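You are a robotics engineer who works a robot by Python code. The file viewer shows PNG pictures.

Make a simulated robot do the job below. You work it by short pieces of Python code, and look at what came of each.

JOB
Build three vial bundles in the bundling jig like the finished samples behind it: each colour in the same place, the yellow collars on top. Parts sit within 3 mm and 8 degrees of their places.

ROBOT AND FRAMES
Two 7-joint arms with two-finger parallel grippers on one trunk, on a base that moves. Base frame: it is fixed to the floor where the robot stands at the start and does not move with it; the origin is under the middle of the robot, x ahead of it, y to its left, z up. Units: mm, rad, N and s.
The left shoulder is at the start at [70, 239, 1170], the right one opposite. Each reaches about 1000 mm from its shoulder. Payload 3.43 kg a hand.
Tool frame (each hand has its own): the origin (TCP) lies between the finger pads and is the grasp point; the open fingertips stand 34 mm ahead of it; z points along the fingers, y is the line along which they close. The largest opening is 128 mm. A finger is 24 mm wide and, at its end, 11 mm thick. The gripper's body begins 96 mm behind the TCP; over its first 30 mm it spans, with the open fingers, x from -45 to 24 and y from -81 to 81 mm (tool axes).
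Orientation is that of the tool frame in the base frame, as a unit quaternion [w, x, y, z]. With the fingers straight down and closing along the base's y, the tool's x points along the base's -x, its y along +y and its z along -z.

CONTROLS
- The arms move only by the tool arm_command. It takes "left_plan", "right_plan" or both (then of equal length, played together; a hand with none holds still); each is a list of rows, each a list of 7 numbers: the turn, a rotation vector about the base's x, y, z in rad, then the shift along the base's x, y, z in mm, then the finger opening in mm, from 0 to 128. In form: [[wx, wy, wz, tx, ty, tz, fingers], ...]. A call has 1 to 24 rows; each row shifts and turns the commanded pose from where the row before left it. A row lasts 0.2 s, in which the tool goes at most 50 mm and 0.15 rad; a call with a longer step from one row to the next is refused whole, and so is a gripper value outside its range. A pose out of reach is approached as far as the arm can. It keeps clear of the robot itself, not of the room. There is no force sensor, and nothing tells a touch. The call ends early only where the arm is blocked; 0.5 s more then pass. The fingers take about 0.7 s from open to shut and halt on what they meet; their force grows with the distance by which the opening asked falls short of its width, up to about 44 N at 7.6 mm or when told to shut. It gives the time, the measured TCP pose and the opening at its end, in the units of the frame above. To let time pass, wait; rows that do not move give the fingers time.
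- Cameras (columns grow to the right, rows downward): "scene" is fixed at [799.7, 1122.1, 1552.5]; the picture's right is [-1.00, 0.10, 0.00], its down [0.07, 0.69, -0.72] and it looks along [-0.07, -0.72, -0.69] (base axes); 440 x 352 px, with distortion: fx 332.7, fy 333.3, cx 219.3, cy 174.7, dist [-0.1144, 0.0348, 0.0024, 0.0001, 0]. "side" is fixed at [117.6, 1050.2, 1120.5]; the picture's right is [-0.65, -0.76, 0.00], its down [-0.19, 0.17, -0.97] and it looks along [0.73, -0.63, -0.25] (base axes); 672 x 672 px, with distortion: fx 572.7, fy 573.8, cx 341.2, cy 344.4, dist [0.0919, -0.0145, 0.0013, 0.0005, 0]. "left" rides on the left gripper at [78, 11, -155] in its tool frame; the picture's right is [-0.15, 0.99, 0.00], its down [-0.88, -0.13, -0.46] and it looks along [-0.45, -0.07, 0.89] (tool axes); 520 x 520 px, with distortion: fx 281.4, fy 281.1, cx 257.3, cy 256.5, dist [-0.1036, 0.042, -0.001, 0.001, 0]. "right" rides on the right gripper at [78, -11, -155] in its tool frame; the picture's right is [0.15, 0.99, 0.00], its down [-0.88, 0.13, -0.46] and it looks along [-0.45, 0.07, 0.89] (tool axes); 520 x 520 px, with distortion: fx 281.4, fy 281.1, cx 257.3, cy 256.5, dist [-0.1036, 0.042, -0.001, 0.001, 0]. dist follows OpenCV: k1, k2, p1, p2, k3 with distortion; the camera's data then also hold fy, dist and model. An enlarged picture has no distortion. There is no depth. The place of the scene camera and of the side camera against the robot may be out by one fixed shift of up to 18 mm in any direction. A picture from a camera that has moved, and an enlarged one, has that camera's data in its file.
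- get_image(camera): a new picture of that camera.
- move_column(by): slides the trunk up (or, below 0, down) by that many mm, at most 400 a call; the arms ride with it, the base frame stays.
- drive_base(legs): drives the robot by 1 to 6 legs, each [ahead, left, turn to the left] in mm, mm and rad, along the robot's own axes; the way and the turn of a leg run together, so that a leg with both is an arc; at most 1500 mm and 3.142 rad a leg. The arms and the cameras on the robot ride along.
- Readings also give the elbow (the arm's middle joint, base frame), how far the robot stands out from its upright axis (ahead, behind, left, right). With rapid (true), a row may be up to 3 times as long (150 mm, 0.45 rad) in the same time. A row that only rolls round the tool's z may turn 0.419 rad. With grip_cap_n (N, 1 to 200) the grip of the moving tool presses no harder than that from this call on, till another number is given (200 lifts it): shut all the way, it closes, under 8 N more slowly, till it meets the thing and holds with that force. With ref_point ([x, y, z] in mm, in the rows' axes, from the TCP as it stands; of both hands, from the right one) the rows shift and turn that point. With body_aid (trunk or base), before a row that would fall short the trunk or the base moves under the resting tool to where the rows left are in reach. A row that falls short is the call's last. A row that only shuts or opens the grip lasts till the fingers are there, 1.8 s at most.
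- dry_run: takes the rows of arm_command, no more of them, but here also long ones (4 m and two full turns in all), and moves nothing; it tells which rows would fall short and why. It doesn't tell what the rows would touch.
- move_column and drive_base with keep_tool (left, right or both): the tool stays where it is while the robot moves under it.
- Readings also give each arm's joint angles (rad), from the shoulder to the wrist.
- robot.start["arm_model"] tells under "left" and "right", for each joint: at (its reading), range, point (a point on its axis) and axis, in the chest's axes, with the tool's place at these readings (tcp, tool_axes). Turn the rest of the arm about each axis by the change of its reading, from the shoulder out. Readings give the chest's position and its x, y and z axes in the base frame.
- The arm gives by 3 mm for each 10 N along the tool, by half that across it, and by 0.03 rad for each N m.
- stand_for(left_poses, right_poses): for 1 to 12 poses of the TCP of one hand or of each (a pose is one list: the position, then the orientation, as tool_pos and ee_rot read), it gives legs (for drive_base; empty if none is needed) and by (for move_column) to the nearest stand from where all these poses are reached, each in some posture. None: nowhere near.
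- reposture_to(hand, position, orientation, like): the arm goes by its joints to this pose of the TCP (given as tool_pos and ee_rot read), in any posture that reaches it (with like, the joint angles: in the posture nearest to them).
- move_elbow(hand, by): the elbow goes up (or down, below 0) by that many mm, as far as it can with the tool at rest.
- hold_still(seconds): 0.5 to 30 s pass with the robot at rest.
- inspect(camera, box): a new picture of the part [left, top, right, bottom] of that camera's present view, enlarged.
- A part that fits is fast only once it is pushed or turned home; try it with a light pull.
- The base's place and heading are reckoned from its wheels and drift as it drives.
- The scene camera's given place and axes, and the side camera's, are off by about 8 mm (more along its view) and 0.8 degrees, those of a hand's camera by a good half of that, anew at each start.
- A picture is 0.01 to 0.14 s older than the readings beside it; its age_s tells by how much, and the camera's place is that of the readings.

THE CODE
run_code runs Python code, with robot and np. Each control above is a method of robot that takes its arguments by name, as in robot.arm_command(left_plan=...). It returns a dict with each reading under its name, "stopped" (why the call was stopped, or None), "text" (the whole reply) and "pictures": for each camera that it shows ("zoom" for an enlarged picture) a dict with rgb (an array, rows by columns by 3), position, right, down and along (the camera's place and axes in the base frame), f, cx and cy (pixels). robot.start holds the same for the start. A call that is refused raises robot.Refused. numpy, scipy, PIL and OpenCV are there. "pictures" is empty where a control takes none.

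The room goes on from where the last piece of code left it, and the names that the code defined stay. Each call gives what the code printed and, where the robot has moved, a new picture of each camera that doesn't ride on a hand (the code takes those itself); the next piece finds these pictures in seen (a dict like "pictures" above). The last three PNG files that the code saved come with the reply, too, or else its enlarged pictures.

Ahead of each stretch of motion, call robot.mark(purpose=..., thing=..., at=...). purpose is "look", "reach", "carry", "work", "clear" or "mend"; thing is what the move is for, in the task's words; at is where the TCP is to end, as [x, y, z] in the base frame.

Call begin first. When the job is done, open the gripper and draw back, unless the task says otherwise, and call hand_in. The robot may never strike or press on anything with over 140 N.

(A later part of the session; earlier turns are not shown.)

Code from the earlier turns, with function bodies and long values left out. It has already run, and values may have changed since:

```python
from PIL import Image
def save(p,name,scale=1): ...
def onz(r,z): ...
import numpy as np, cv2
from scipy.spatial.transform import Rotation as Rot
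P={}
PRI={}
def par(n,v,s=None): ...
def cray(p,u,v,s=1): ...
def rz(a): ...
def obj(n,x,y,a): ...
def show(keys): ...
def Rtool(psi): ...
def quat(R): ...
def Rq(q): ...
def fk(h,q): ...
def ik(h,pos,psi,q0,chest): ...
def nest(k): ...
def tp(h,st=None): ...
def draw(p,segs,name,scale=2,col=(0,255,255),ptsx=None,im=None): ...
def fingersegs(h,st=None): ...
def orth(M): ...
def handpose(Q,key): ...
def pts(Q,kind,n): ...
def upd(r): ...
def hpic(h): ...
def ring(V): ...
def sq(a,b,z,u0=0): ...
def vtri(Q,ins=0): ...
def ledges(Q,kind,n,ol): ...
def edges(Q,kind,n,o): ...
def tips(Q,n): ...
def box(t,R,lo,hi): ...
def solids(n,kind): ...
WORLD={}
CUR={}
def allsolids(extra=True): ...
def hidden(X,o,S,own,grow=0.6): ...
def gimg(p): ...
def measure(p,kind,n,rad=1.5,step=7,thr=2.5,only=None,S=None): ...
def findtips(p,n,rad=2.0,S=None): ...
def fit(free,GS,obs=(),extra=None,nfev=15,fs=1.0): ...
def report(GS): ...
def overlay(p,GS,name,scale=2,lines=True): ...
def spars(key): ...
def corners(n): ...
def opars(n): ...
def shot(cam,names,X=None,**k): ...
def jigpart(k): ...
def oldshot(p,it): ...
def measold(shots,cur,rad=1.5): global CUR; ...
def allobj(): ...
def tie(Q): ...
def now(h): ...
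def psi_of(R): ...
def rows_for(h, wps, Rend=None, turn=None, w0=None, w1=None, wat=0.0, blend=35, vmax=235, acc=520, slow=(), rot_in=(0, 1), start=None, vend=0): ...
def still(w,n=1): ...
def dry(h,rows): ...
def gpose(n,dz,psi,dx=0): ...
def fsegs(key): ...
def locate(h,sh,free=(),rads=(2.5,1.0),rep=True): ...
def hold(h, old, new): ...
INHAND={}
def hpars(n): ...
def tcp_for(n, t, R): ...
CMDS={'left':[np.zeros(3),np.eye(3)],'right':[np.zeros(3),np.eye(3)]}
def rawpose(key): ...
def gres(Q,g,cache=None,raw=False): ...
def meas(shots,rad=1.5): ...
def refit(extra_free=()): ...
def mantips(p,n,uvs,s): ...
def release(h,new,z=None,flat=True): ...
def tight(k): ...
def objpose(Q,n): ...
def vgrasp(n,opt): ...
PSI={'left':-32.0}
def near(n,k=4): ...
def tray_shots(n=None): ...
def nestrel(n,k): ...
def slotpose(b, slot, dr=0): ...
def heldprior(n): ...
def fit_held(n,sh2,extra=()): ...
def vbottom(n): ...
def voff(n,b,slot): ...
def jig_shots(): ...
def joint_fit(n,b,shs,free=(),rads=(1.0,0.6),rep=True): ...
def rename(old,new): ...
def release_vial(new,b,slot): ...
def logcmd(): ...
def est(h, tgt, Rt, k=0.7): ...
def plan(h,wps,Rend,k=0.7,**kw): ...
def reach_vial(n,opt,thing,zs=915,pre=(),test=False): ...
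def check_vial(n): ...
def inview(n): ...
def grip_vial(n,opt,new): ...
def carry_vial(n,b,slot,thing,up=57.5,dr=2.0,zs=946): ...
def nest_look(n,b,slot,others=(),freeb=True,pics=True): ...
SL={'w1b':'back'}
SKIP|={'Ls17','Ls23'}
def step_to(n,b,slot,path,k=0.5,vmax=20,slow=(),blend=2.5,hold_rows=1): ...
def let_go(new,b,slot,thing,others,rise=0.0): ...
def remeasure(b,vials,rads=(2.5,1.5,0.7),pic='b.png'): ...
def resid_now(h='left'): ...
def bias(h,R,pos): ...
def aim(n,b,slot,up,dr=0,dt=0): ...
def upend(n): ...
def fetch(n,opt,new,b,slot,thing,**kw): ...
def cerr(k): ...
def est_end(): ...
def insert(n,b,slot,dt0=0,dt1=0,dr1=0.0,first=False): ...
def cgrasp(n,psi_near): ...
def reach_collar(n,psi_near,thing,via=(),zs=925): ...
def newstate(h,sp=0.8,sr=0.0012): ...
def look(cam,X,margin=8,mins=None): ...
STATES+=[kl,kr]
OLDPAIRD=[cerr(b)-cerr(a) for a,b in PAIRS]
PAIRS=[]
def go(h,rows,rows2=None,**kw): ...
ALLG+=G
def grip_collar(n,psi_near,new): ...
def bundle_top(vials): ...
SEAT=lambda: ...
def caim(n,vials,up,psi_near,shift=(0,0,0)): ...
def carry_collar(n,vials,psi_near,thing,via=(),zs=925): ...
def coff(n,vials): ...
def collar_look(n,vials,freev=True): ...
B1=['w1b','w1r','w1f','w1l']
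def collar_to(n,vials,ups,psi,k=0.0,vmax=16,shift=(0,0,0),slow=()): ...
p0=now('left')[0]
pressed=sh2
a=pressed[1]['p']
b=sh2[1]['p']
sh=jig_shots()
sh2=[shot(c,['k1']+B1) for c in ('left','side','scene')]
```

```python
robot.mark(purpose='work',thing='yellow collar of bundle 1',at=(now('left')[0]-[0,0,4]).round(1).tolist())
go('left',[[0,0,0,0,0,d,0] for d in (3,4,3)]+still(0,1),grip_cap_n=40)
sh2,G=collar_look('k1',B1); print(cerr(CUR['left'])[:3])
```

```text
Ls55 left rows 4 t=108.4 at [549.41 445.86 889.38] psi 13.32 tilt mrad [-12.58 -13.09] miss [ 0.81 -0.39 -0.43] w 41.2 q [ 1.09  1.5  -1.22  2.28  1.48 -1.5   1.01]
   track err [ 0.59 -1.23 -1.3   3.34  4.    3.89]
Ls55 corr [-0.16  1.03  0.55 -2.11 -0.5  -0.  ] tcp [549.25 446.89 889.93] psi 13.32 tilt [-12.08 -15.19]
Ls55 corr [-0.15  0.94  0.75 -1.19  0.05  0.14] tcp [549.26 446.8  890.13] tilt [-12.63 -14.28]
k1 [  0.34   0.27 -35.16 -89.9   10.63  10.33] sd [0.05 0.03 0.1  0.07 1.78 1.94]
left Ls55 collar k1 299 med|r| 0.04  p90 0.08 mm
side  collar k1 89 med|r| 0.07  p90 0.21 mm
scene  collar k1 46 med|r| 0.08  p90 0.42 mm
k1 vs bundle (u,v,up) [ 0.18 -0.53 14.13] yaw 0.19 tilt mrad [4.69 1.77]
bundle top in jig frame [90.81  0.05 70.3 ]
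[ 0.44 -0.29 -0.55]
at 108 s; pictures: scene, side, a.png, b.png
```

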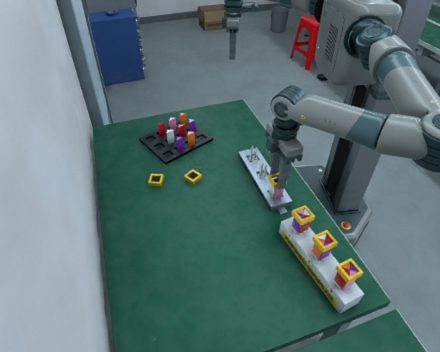

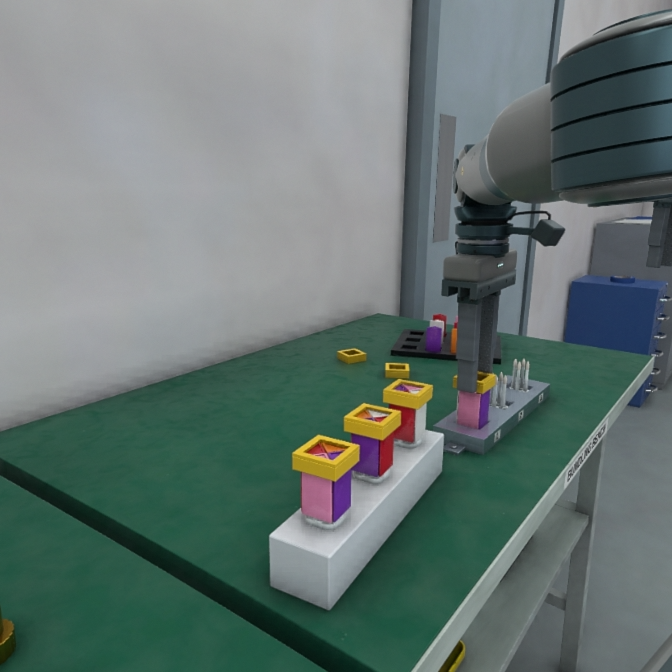

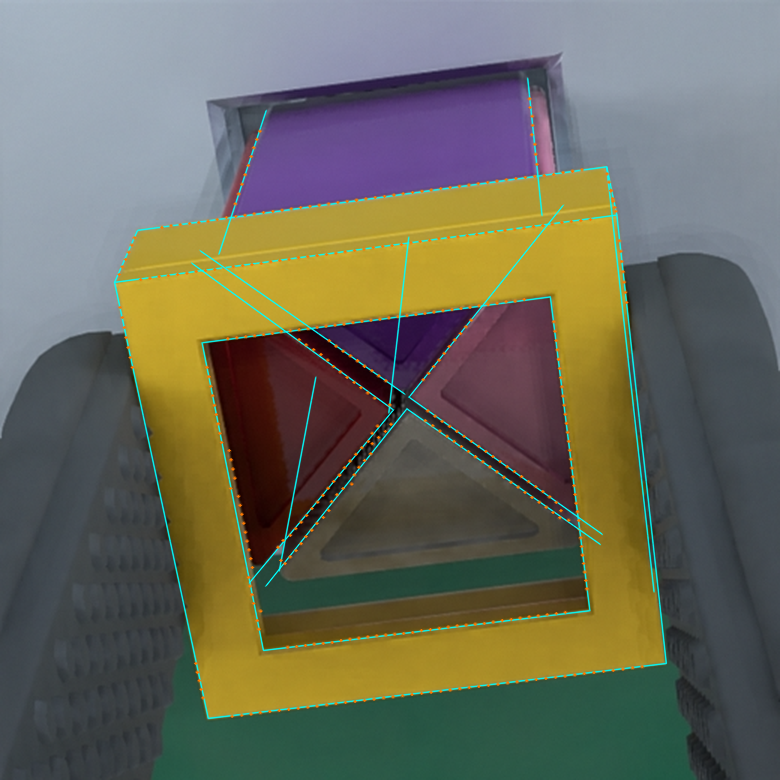

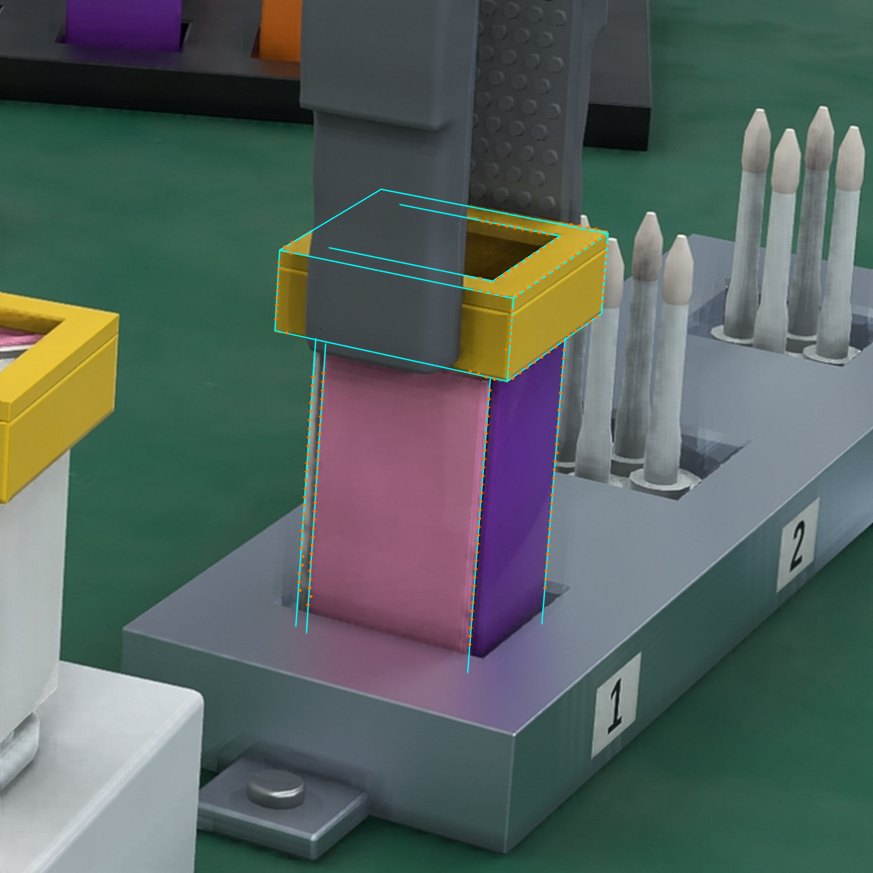

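```python
go('left',[[0,0,0,-0.3,-0.2,-2.9,0]]+[[0,0,0,0,0,d,0] for d in (-3,-3.5,-3.5,-3,-3,-3,-3)]+still(0,2))
sh2,G=collar_look('k1',B1); print([round(P[v+'_z'],2) for v in B1],cerr(CUR['left'])[:3]); pressed=sh2
assert abs(coff('k1',B1)[2])<2.5
go('left',[[0,0,0,0,0,d,0] for d in (4,4,3.5,3)]+still(0,1))
sh=jig_shots(); locate('left',sh,rep=False); sh2=[shot(c,['k1']+B1) for c in ('left','side','scene')]
G=joint_fit('k1',None,sh+sh2,[],rads=(1.2,0.6),rep=False); coff('k1',B1); print(cerr(CUR['left'])[:3])
save(sh2[0]['p'],'a.png',1.5)
Image.fromarray(np.hstack([pressed[1]['p']['rgb'],sh2[1]['p']['rgb']]).astype(np.uint8)).save('c.png')
```

```text
Ls56 left rows 10 t=110.5 at [548.63 445.64 876.68] psi 13.42 tilt mrad [-5.24 -7.67] miss [-0.33 -0.96 11.45] w 41.2 q [ 1.06  1.49 -1.23  2.27  1.44 -1.46  1.02]
   track err [ 0.11 -1.25 10.89  8.76 -3.34  5.77]
Ls56 corr [ 0.15  0.53 -1.1  -0.55 -0.05 -0.63] tcp [548.78 446.17 875.57] psi 13.39 tilt [-5.19 -8.21]
Ls56 corr [ 0.14  0.46 -0.91  0.29  0.33 -0.56] tcp [548.78 446.1  875.76] tilt [-5.57 -7.37]
k1 [  0.34   0.29 -35.11 -89.9   11.52  11.45] sd [0.04 0.03 0.09 0.07 1.78 1.98]
left Ls56 collar k1 310 med|r| 0.03  p90 0.07 mm
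side  collar k1 89 med|r| 0.09  p90 0.28 mm
scene  collar k1 46 med|r| 0.13  p90 0.28 mm
k1 vs bundle (u,v,up) [-0.24 -0.2  -0.19] yaw 0.08 tilt mrad [-2.96 -6.45]
bundle top in jig frame [90.85  0.04 70.3 ]
[70.34, 69.86, 69.64, 70.63] [ 0.25 -0.78  9.98]
k1 vs bundle (u,v,up) [-0.24 -0.2  -0.19] yaw 0.08 tilt mrad [-2.96 -6.45]
Ls57 left rows 5 t=112.3 at [547.81 445.46 880.43] psi 13.40 tilt mrad [-11.85 -13.78] miss [-0.96 -0.64 -9.83] w 41.2 q [ 1.06  1.49 -1.22  2.28  1.46 -1.47  1.01]
   track err [-0.71 -1.42  0.15  2.66  3.29  5.32]
Ls57 corr [ 0.48  1.04 -0.6  -1.33 -0.15 -1.41] tcp [548.29 446.51 879.83] psi 13.32 tilt [-11.71 -15.09]
Ls57 corr [ 0.49  0.97 -0.47 -0.66  0.26 -1.27] tcp [548.3  446.44 879.97] tilt [-12.13 -14.43]
k1 [  0.32   0.31 -35.05 -89.91  10.07  11.78] sd [0.04 0.03 0.09 0.07 1.78 1.95]
k1 vs bundle (u,v,up) [0.02 0.49 4.08] yaw -0.00 tilt mrad [5.07 0.63]
[-0.23 -0.45 -0.32]
at 112 s; pictures: scene, side, b.png, a.png, c.png
```

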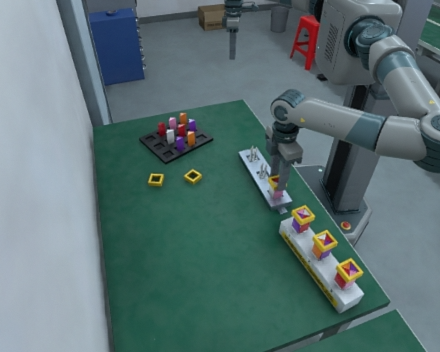

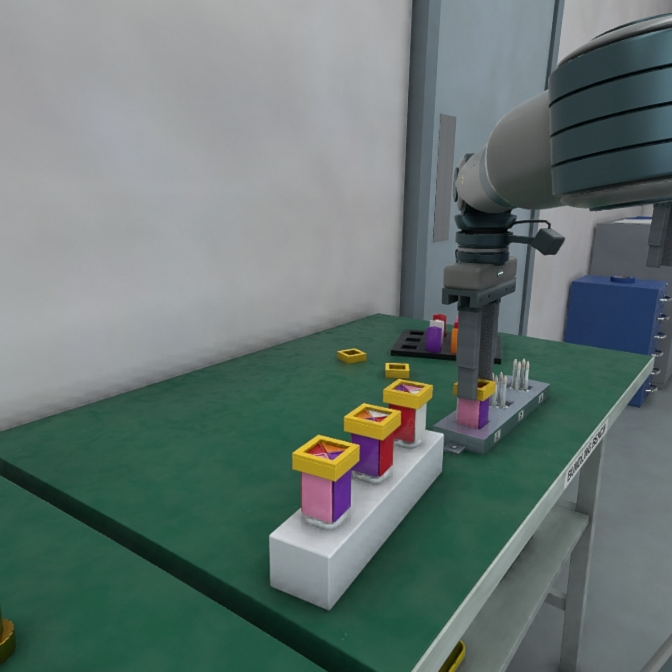

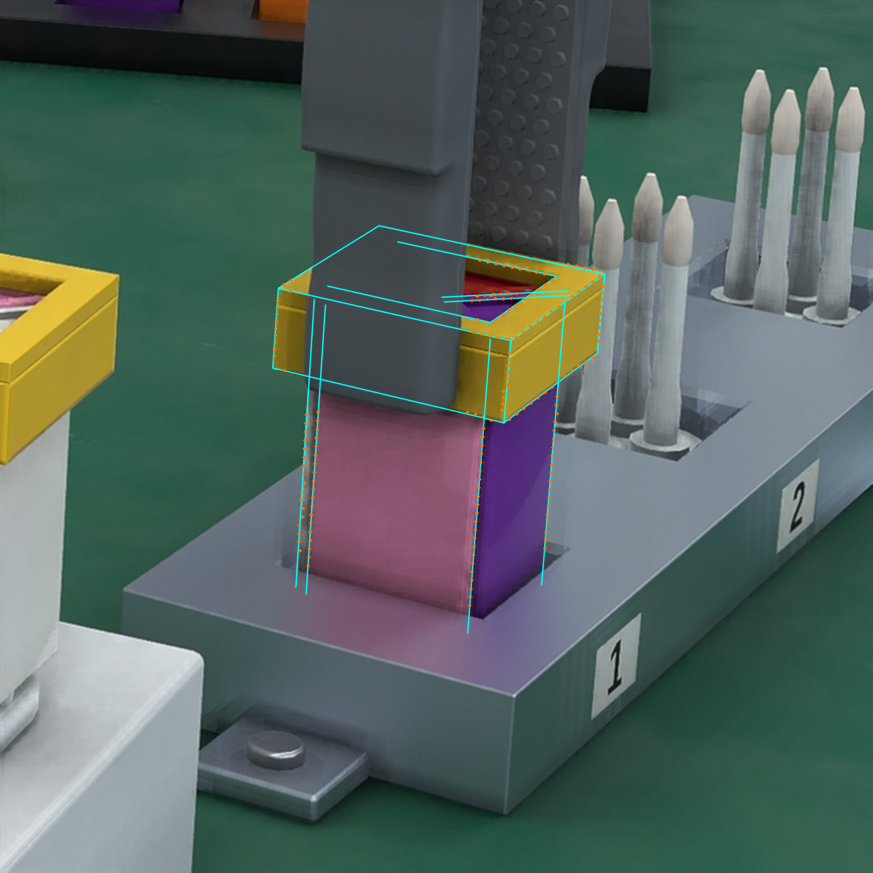

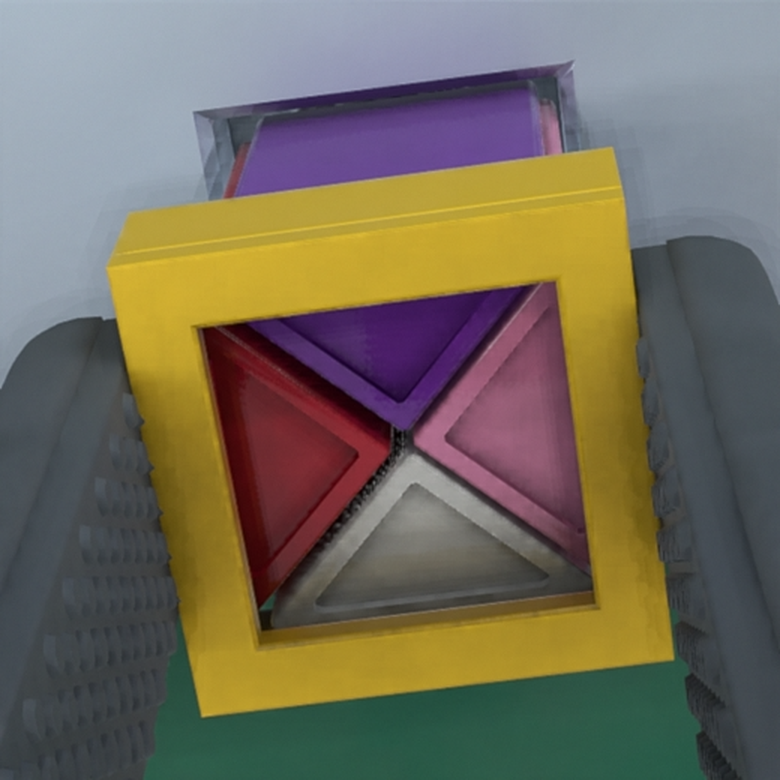

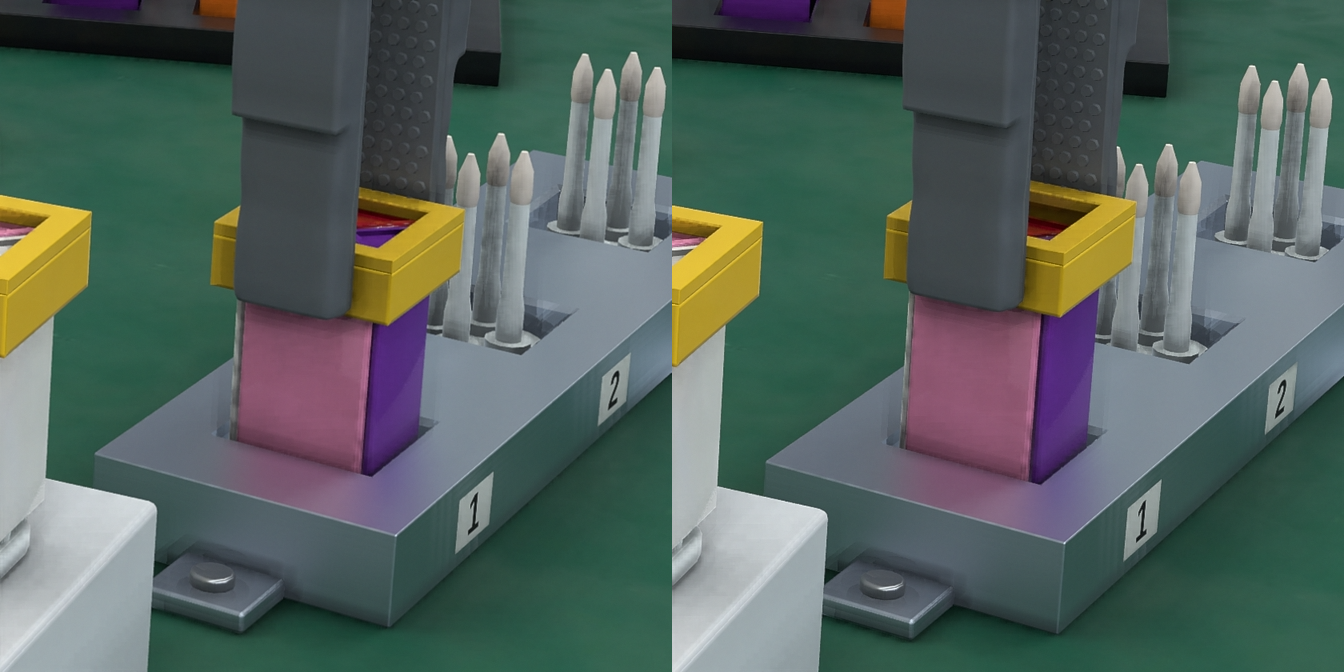

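```python
SKIP|={'Ls52','Ls53','Ls54','Ls55','Ls56','Ls57'}
p0=now('left')[0]
robot.mark(purpose='carry',thing='yellow collar for bundle 1',at=(p0-[0,0,4]).round(1).tolist())
go('left',[[0,0,0,0,-0.2,-3.2,0],[0,0,0,0,-0.2,-3.0,0]]+still(0,1))
SKIP.add(CUR['left'])
def release_collar(new,vials):
    old=INHAND.pop('left'); t,R=objpose(P,old); WORLD[new]=WORLD.pop(old)
    obj(new,t[0],t[1],np.degrees(np.arctan2(R[1,0],R[0,0]))); par(new+'_z',70.3-SEAT(),2); par(new+'_p',0,0.03); par(new+'_q',0,0.03)
release_collar('K1',B1)
robot.mark(purpose='clear',thing='yellow collar of bundle 1',at=(p0+[0,0,40]).round(1).tolist())
go('left',still(54))
def reach_vial(n,opt,thing,zs=915,wat=25):
    t,Rg,psi=vgrasp(n,opt); p0=est('left',t,Rg,1.0)[0]
    zs=max(zs,p0[2]+15); a=np.array([p0[0],p0[1],zs+10]); b=np.array([t[0],t[1],zs+10]); cur=PSI['left']
    rows=plan('left',[a,b,t+[0,0,22]],Rg,k=1.0,turn=psi-cur,w1=32,wat=wat,rot_in=(max(10,zs-p0[2]-15),25),blend=[25,28],slow=[(-15,0,70)])
    robot.mark(purpose='reach',thing=thing,at=t.round(1).tolist())
    go('left',rows); PSI['left']=psi
reach_vial('v11','A','red vial for bundle 2',zs=920,wat=70)
G=check_vial('v11'); ALLG+=G; STATES.append(CUR['left'])
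def collar_check(n,k,pic='b.png'):
    sh2=[shot(c,[n],np.r_[corners(n),[nest(k)+[0,0,15]]]) for c in ('side','scene')]
    for rad in (1.5,0.7): G=meas(sh2,rad); fit(hpars(n),G)
    report(G); print(n,nestrel(n,k),'tilt',P[n+'_p'],P[n+'_q']); overlay(sh2[0]['p'],G,pic,1.3)
collar_check('K1',1)
sh2,G=remeasure('n2',[],rads=(1.5,0.8),pic=None)
```

```text
Ls58 left rows 3 t=113.0 at [548.02 445.65 876.34] psi 13.49 tilt mrad [-10.48 -12.04] miss [-0.28 -0.39  2.58] w 41.2 q [ 1.06  1.49 -1.23  2.27  1.44 -1.46  1.01]
   track err [-0.51 -0.84  2.26  4.41  1.93  6.81]
Ls59 left rows 1 t=113.6 at [547.89 445.77 874.43] psi 13.34 tilt mrad [-10.73 -11.26] miss [-0.12  0.12 -1.91] w 53.9 q [ 1.05  1.49 -1.23  2.28  1.44 -1.46  1.02]
   track err [-0.63 -0.72  0.35  5.17  2.15  4.28]
Ls60 left rows 14 t=117.0 at [831.79 101.41 884.11] psi 34.56 tilt mrad [-2.1   0.64] miss [-2.13  0.32  1.19] w 32.1 q [ 1.33  0.39 -1.32  1.45  1.33 -1.7   1.62]
   track err [-2.76 -0.4   1.54  3.22  2.81  3.73]
Ls60 corr [ 1.51  0.54 -0.55  1.06  0.5  -2.13] tcp [833.3  101.95 883.56] psi 34.44 tilt [-2.6  1.7]
left Ls60 vial v11 117 med|r| 0.09  p90 0.22 mm
target [835.01 101.62 861.47]
side  collar K1 201 med|r| 0.09  p90 0.22 mm
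scene  collar K1 104 med|r| 0.14  p90 0.25 mm
K1 (array([ 1.03, -0.31, 58.93]), np.float64(0.49)) tilt 0.002139126707729433 -0.0009991143434511778
base (array([-1.36, -1.22,  7.91]), np.float64(-0.24))
at 117 s; pictures: scene, side, a.png, b.png
```

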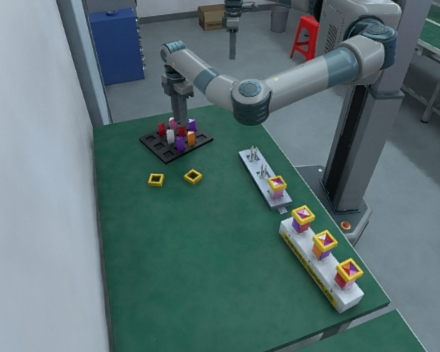

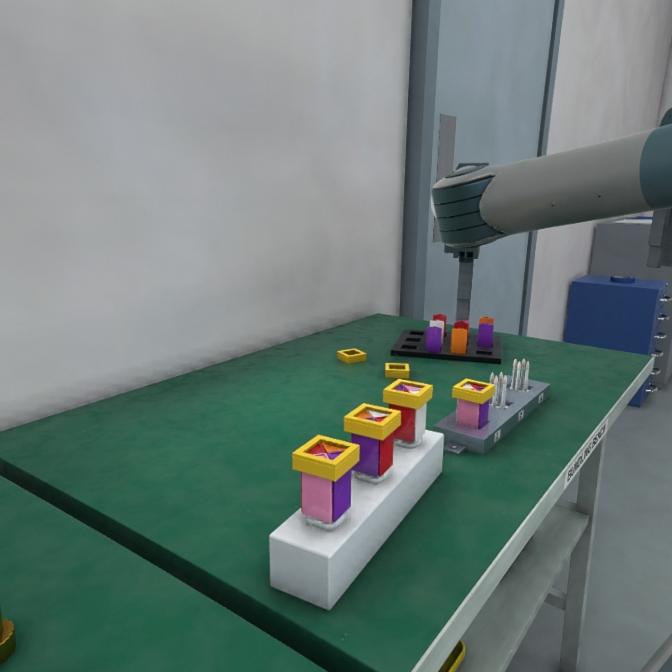

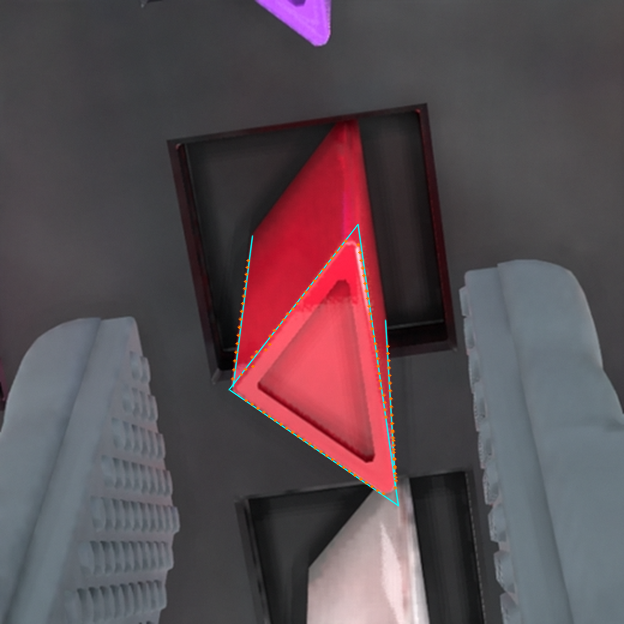

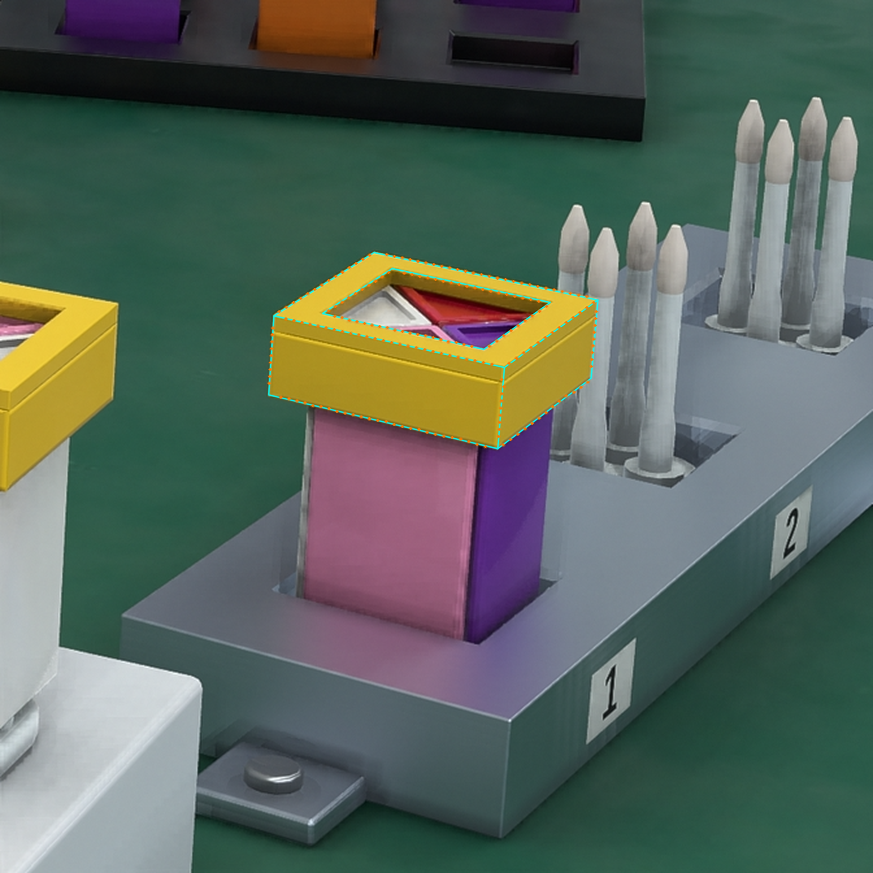

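```python
grip_vial('v11','A','h5')
carry_vial('h5','n2','back','red vial for bundle 2',up=55,dr=0)
sh2,G=nest_look('h5','n2','back',[]); print(cerr(CUR['left'])*[1,1,1,1e3,1e3,1e3])
```

```text
Ls61 left rows 4 t=119.8 at [836.45 101.25 861.21] psi 34.53 tilt mrad [ 0.72 -2.09] miss [ 1.7  -0.43 -0.27] w 15.5 q [ 1.31  0.39 -1.34  1.43  1.31 -1.66  1.61]
   track err [ 0.46 -0.28  0.72  1.93  2.03  2.74]
Ls61 corr [-0.5   0.54 -0.26  0.52  1.63 -1.87] tcp [835.94 101.79 860.95] psi 34.42 tilt [-0.91 -1.57]
{'h5_x': -0.83, 'h5_y': 1.59, 'h5_z': -21.48, 'h5_a': 90.05, 'h5_p': -0.0, 'h5_q': -0.0}
h5 [ -1.13   1.44 -20.35  89.88   1.84   5.79]
Ls62 left rows 18 t=124.5 at [578.13 355.52 926.85] psi -76.97 tilt mrad [ 1.25 -1.36] miss [-0.63 -2.57 -0.4 ] w 15.5 q [ 1.24  1.25 -1.23  2.34  1.51 -1.66 -0.28]
   track err [-0.67 -2.31  0.07 -1.61  2.05  5.48]
Ls62 corr [ 0.53  2.16 -0.3  -1.01 -0.48 -1.45] tcp [578.65 357.69 926.55] psi -77.06 tilt [ 1.73 -2.37]
Ls62 corr [ 0.49  2.1  -0.29 -0.55 -0.98 -1.35] tcp [578.61 357.63 926.56] tilt [ 2.22 -1.91]
h5 [ -1.24   1.52 -20.2   89.37  -2.04   1.92] sd [0.07 0.04 0.11 0.16 1.84 1.01]
left Ls62 vial h5 99 med|r| 0.05  p90 0.33 mm
side  vial h5 81 med|r| 0.13  p90 0.27 mm
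scene  vial h5 32 med|r| 0.12  p90 0.47 mm
h5 vs n2 back: bottom (radial,tang,up) [-0.58 -0.06 53.87] top [-0.57  0.18 53.87] yaw -0.48
base (array([-1.34, -1.27,  7.91]), np.float64(-0.15))
[-0.19 -0.21 -0.22 -2.15  1.08  4.13]
at 124 s; pictures: scene, side, a.png, b.png
```

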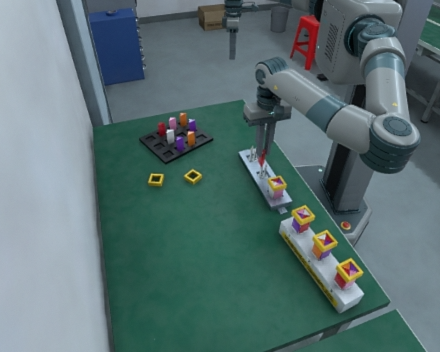

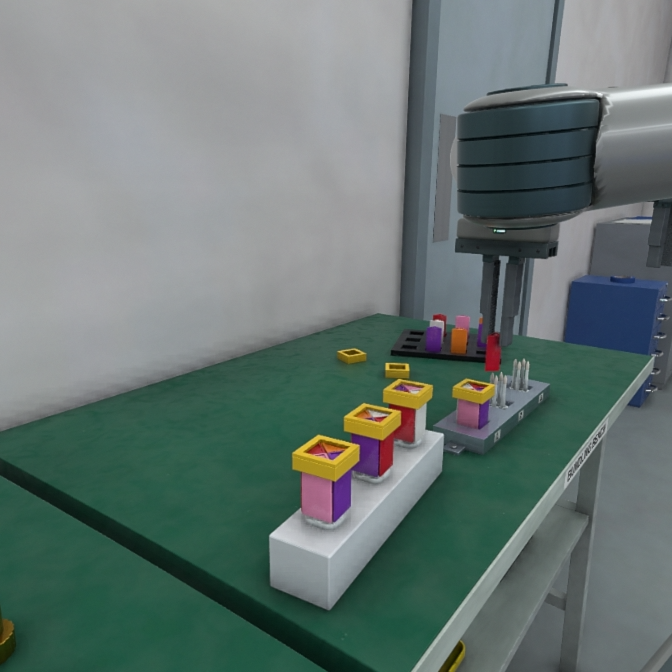

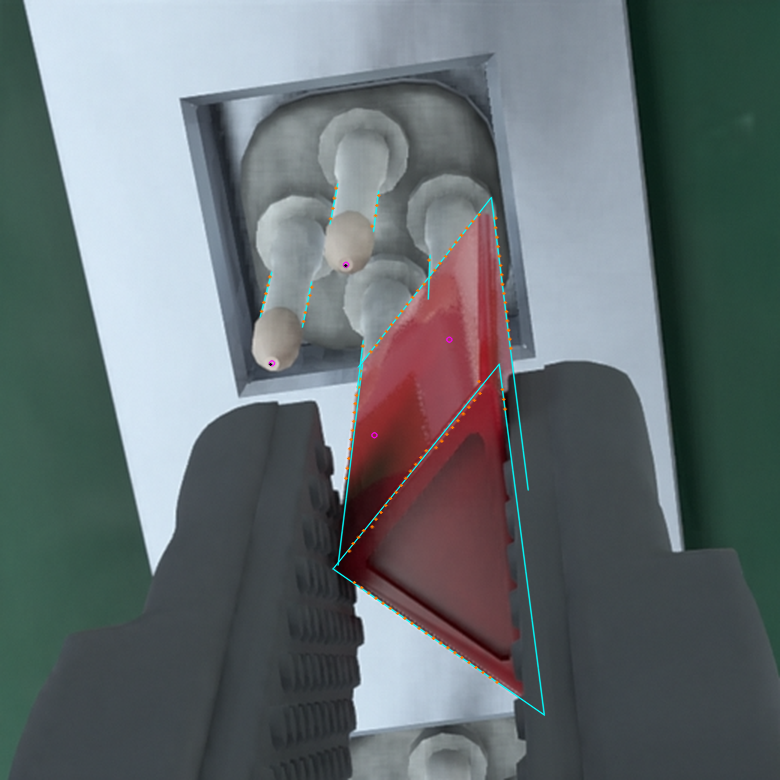

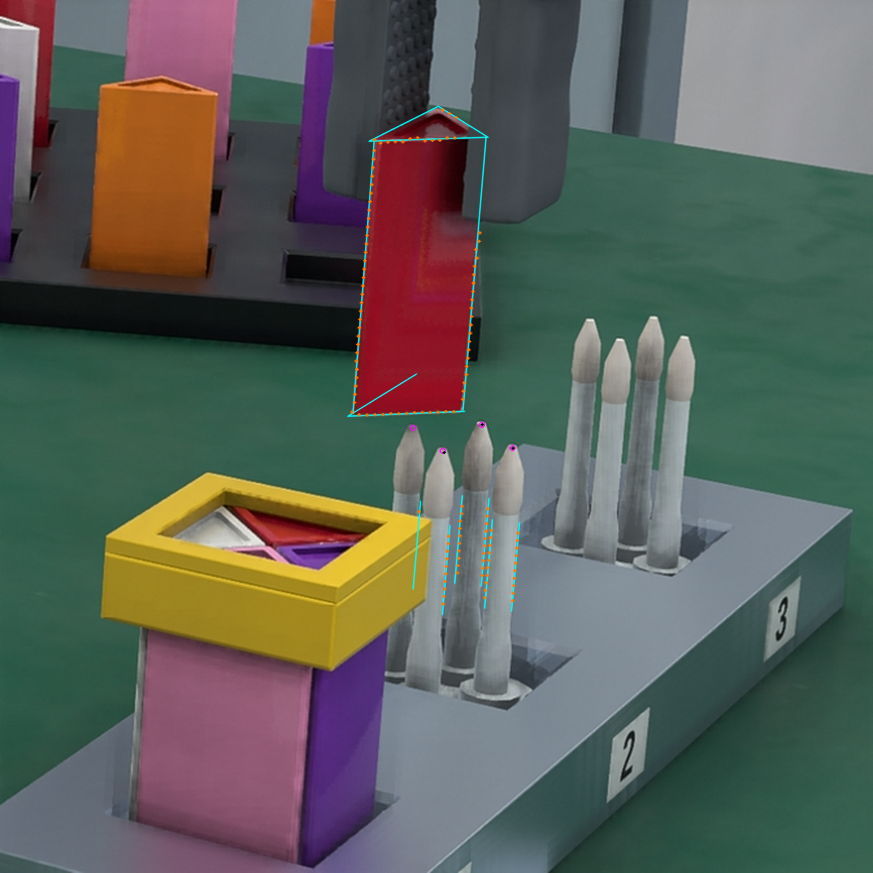

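```python
def est_end():
    D=OLDPAIRD[-3:]+[cerr(b)-cerr(a) for a,b in PAIRS]*2; d=np.mean(D,0)*(0.7 if len(PAIRS)<2 else 1); cur=cerr(CUR['left']); e=cur+d
    if PAIRS:
        last=np.mean([cerr(b) for a,b in PAIRS[-2:]],0); e=0.6*e+0.4*last
    c,Rcm=CMDS['left']; print('expected end error',e*[1,1,1,1e3,1e3,1e3])
    return c+e[:3],Rot.from_rotvec(e[3:]).as_matrix()@Rcm
insert('h5','n2','back',dr1=-1.9,dt1=1.9,first=True)
rename('n2','n2a')
def nest_look(n,b,slot,others=(),freeb=True,pics=True,sb=0.5,rads=(1.2,0.6)):
    sh=jig_shots(); locate('left',sh,rep=False)
    names=[x for x in (n,b) if x]+list(others); sh2=[shot(c,names) for c in ('left','side','scene')]
    fr=(opars(b) if freeb else [])+sum([hpars(o) for o in others],[])
    if freeb:
        for a,s in zip(opars(b),(sb,sb,0.02)): PRI[a]=(P[a],s)
    G=joint_fit(n,b,sh+sh2,fr,rads=rads,rep=False); ALLG.extend([g for g in G if g['n']=='jig']); STATES.append(CUR['left'])
    if n: report([g for g in G if g['n']==n]); voff(n,b,slot)
    for o in others: voff(o,b,SL[o])
    print('base',nestrel(b,int(b[1])),'cerr',cerr(CUR['left'])*[1,1,1,1e3,1e3,1e3])
    if pics: overlay(sh2[0]['p'],G,'a.png',1.5); overlay(sh2[1]['p'],G,'b.png',1.3)
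    return sh2,G
d=rz(P['jig_a'])@np.array([0.7,0.7,0]); P['n2a_x']+=d[0]; P['n2a_y']+=d[1]
sh2,G=nest_look('h5','n2a','back',[],sb=1.5,rads=(1.8,1.0,0.6))
```

```text
expected end error [-1.   -0.87 -0.53 -1.83 -0.53  6.3 ]
Ls63 left rows 9 t=126.5 at [578.23 359.26 884.38] psi -76.60 tilt mrad [-1.36  3.12] miss [ 0.46 -0.32  0.58] w 15.5 q [ 1.16  1.25 -1.27  2.33  1.41 -1.59 -0.29]
   track err [ 0.27 -0.53  0.36 -1.1   2.21  2.92]
Ls63 corr [-0.46  0.58 -0.12  0.3   0.05 -2.02] tcp [577.77 359.84 884.26] psi -76.72 tilt [-1.4   3.43]
Ls63 corr [-0.48  0.49 -0.03  0.95 -0.51 -2.07] tcp [577.74 359.74 884.35] tilt [-0.85  4.07]
h5 [ -1.48   1.3  -20.16  89.68  -5.8   -1.88] sd [0.07 0.04 0.12 0.17 1.97 1.22]
left Ls63 vial h5 100 med|r| 0.03  p90 0.27 mm
side  vial h5 33 med|r| 0.12  p90 0.23 mm
scene  vial h5 30 med|r| 0.12  p90 0.63 mm
h5 vs n2a back: bottom (radial,tang,up) [-0.48  0.9  11.7 ] top [-0.58  0.99 11.7 ] yaw -1.41
base (array([ 0.22, -0.68,  7.91]), np.float64(1.41)) cerr [-0.22 -0.04  0.33 -0.16  1.71  0.85]
at 126 s; pictures: scene, side, a.png, b.png
```

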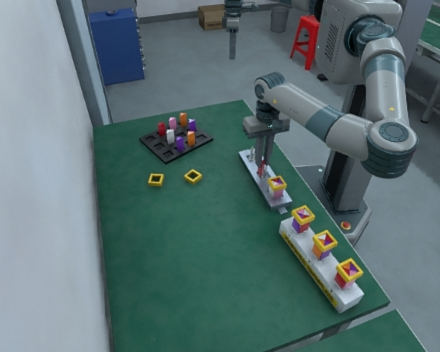

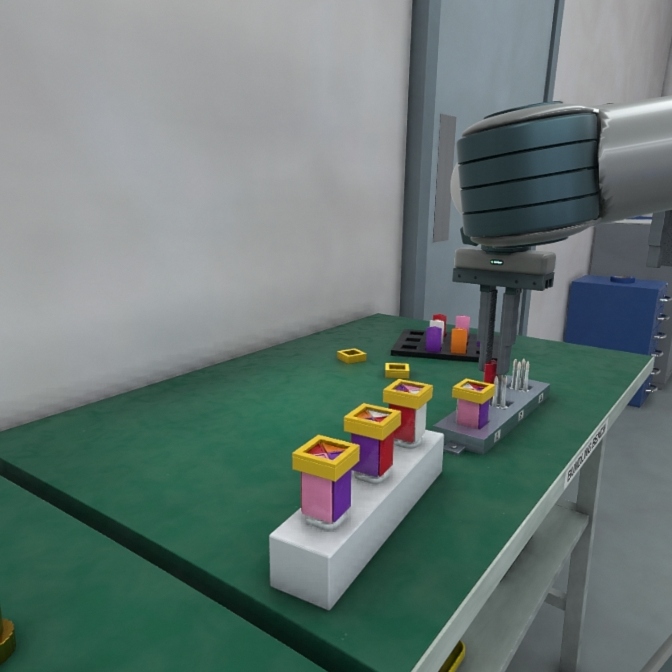

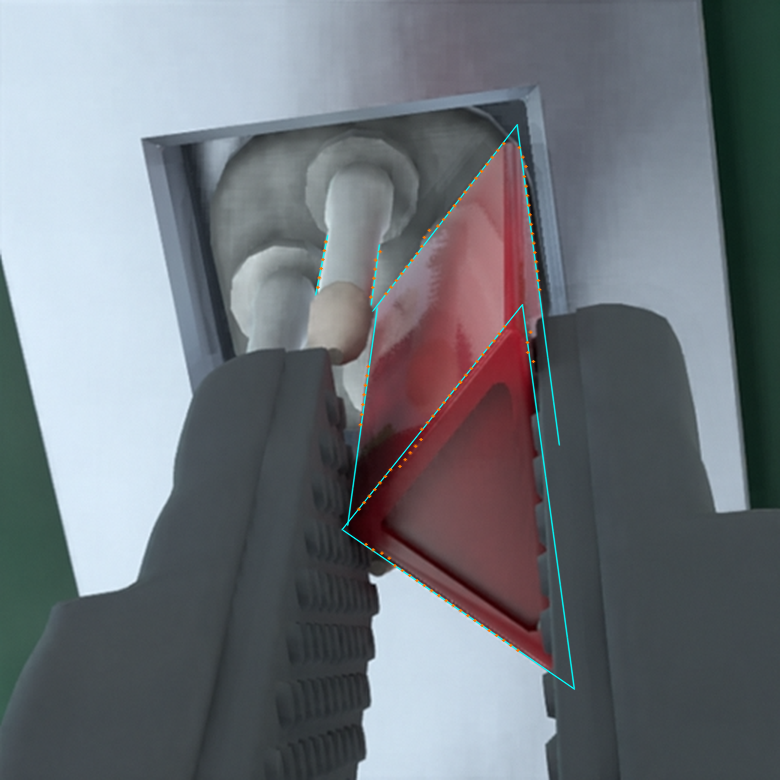

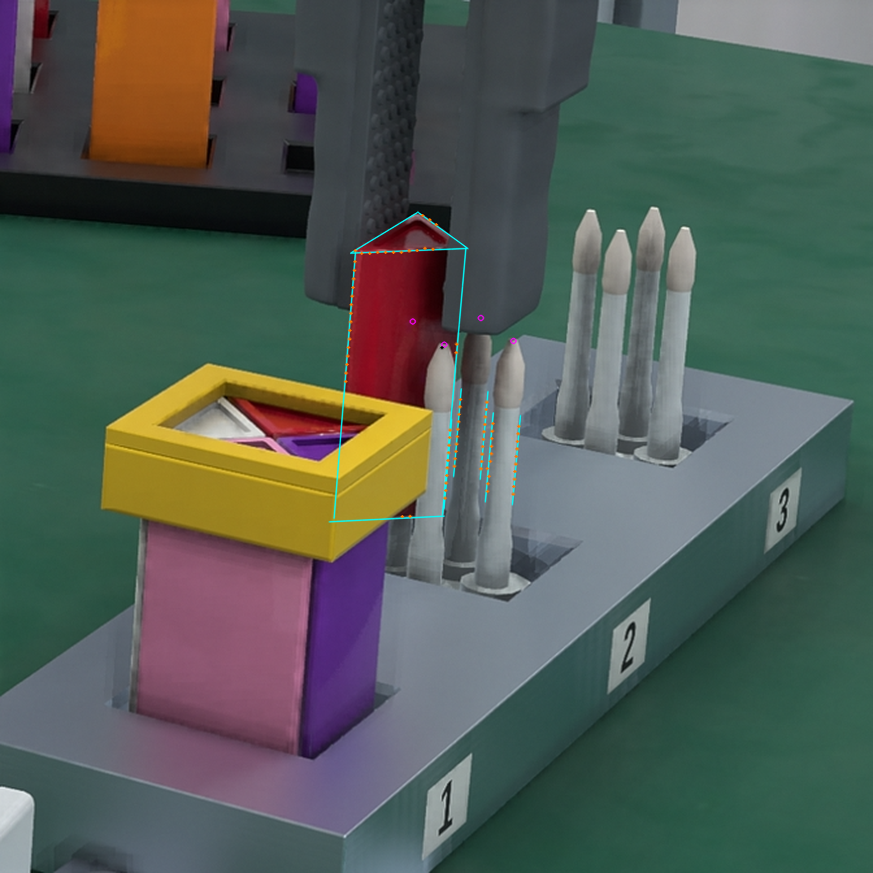

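```python
sh2,G=let_go('w2b','n2a','back','red vial of bundle 2',[])
```

```text
Ls64 left rows 1 t=127.0 at [578.07 358.9  884.3 ] psi -76.60 tilt mrad [-2.43  2.74] miss [ 0.33 -0.84 -0.05] w 22.4 q [ 1.16  1.25 -1.27  2.33  1.41 -1.59 -0.29]
   track err [ 0.12 -0.89  0.28 -1.48  3.28  3.03]
Ls64 corr [-0.4   0.62 -0.36  0.29 -0.1  -2.04] tcp [577.67 359.52 883.95] psi -76.71 tilt [-2.32  3.03]
Ls64 corr [-0.42  0.54 -0.28  0.98 -0.48 -2.08] tcp [577.65 359.44 884.02] tilt [-1.94  3.72]
w2b vs n2a back: bottom (radial,tang,up) [0.69 1.9  0.13] top [-0.4   1.21  0.12] yaw -5.22
base (array([-0.91, -1.01,  7.91]), np.float64(3.03)) cerr [-0.31 -0.34 -0.   -0.5   2.8   0.95]
at 127 s; pictures: scene, side, a.png, b.png
```

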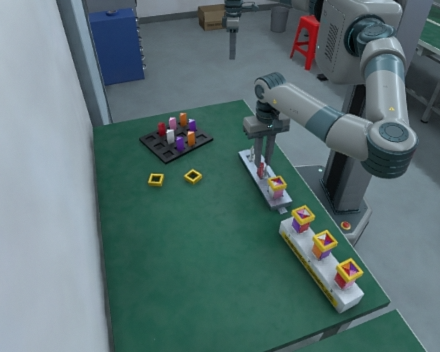

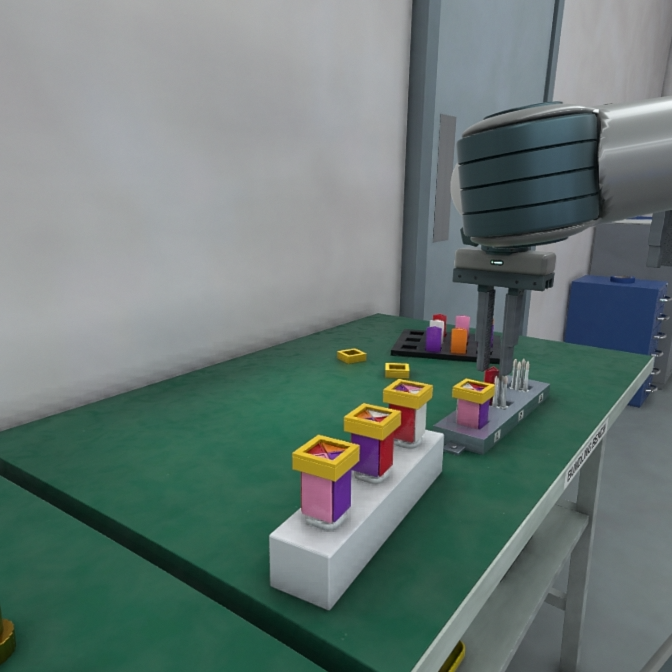

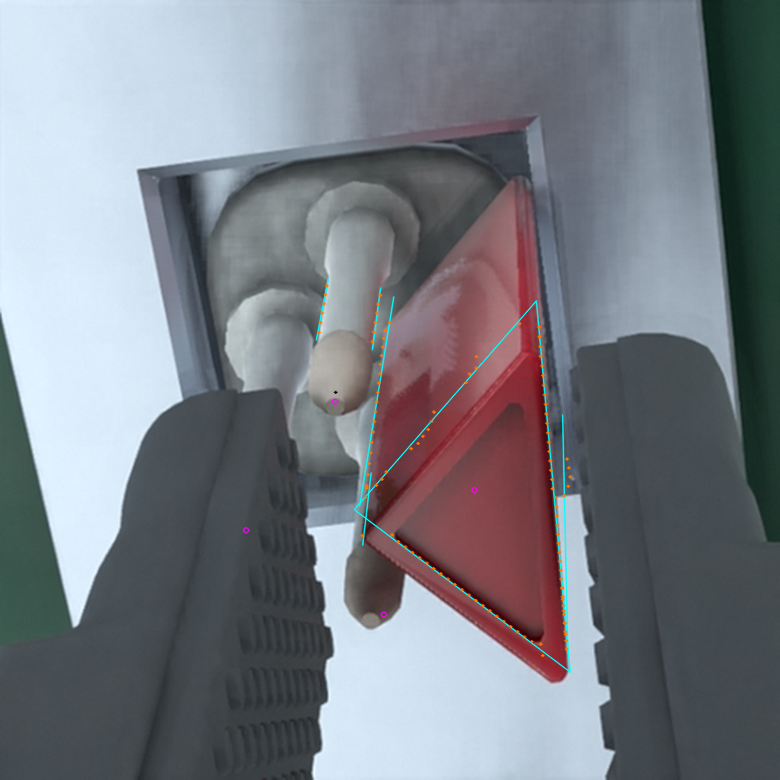

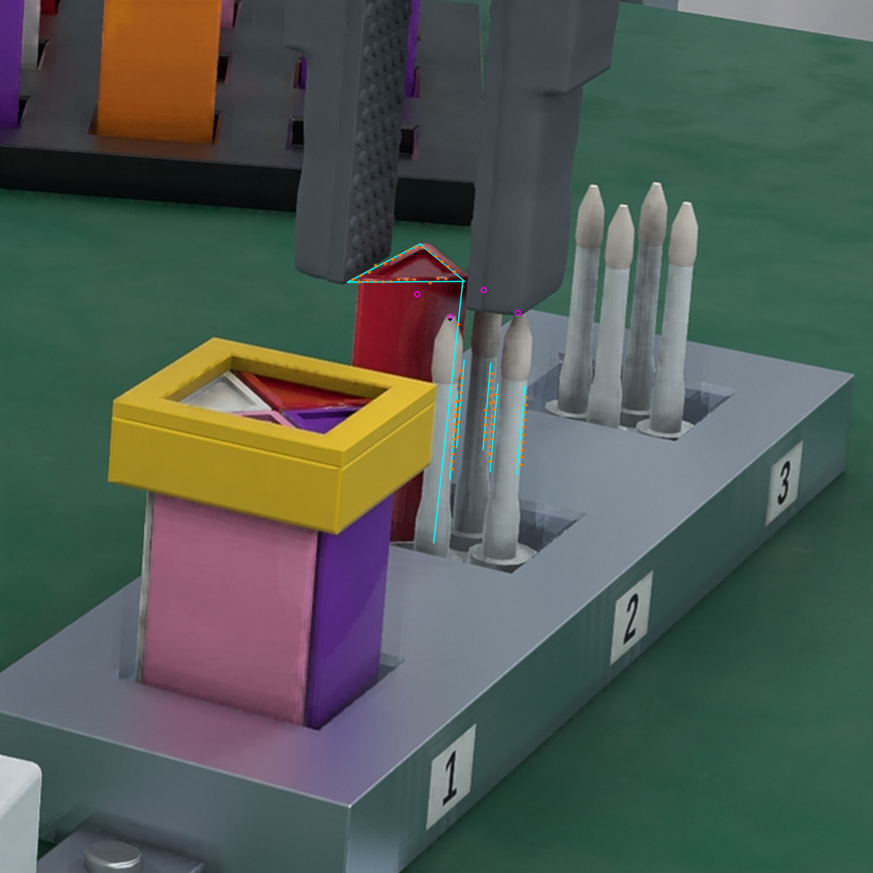

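```python
p=sh2[0]['p']
for a,s in zip(opars('n2a'),(2,2,0.08)): PRI[a]=(P[a],s)
fit(opars('n2a'),[mantips(p,'n2a',[(335,407),(371,620)],1.5)],fs=10); print(nestrel('n2a',2))
def init_vial(v,p,uvs,s,z=70.4):
    A,B,C=[onz(cray(p,u,w,s),P['zt']+z) for u,w in uvs]   # apex, two corners
    m=(B+C)/2; d=np.cross(B-C,[0,0,1]); d/=np.linalg.norm(d); d*=np.sign(d@(m-A)); c=(A+d*9.1+m-d*5.9)/2
    P.update({v+'_x':c[0],v+'_y':c[1],v+'_a':np.arctan2(d[1],d[0]),v+'_z':z,v+'_p':0,v+'_q':0})
    for a,sg in zip(hpars(v),(1.5,1.5,1,0.08,0.02,0.02)): PRI[a]=(P[a],sg)
init_vial('w2b',p,[(365,538),(526,353),(560,682)],1.5)
for rad in (0.9,0.6): G=meas(sh2,rad); G=[g for g in G if not(g['kind']=='tips' and g['p'] is p)]+[mantips(p,'n2a',[(335,407),(371,620)],1.5)]; fit(opars('n2a')+hpars('w2b'),G)
voff('w2b','n2a','back'); print(nestrel('n2a',2),nestrel('w2b',2)); overlay(p,G,'a.png',1.5); overlay(sh2[1]['p'],G,'b.png',1.3)
```

```text
(array([-1.37, -0.43,  7.91]), np.float64(-0.12))
w2b vs n2a back: bottom (radial,tang,up) [-0.39 -0.47  0.02] top [ 0.09 -0.3   0.02] yaw -1.79
(array([-1.3 , -0.32,  7.91]), np.float64(-0.52)) (array([ -1.7 , -10.56,  70.43]), np.float64(-2.31))
at 127 s; pictures: a.png, b.png
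```

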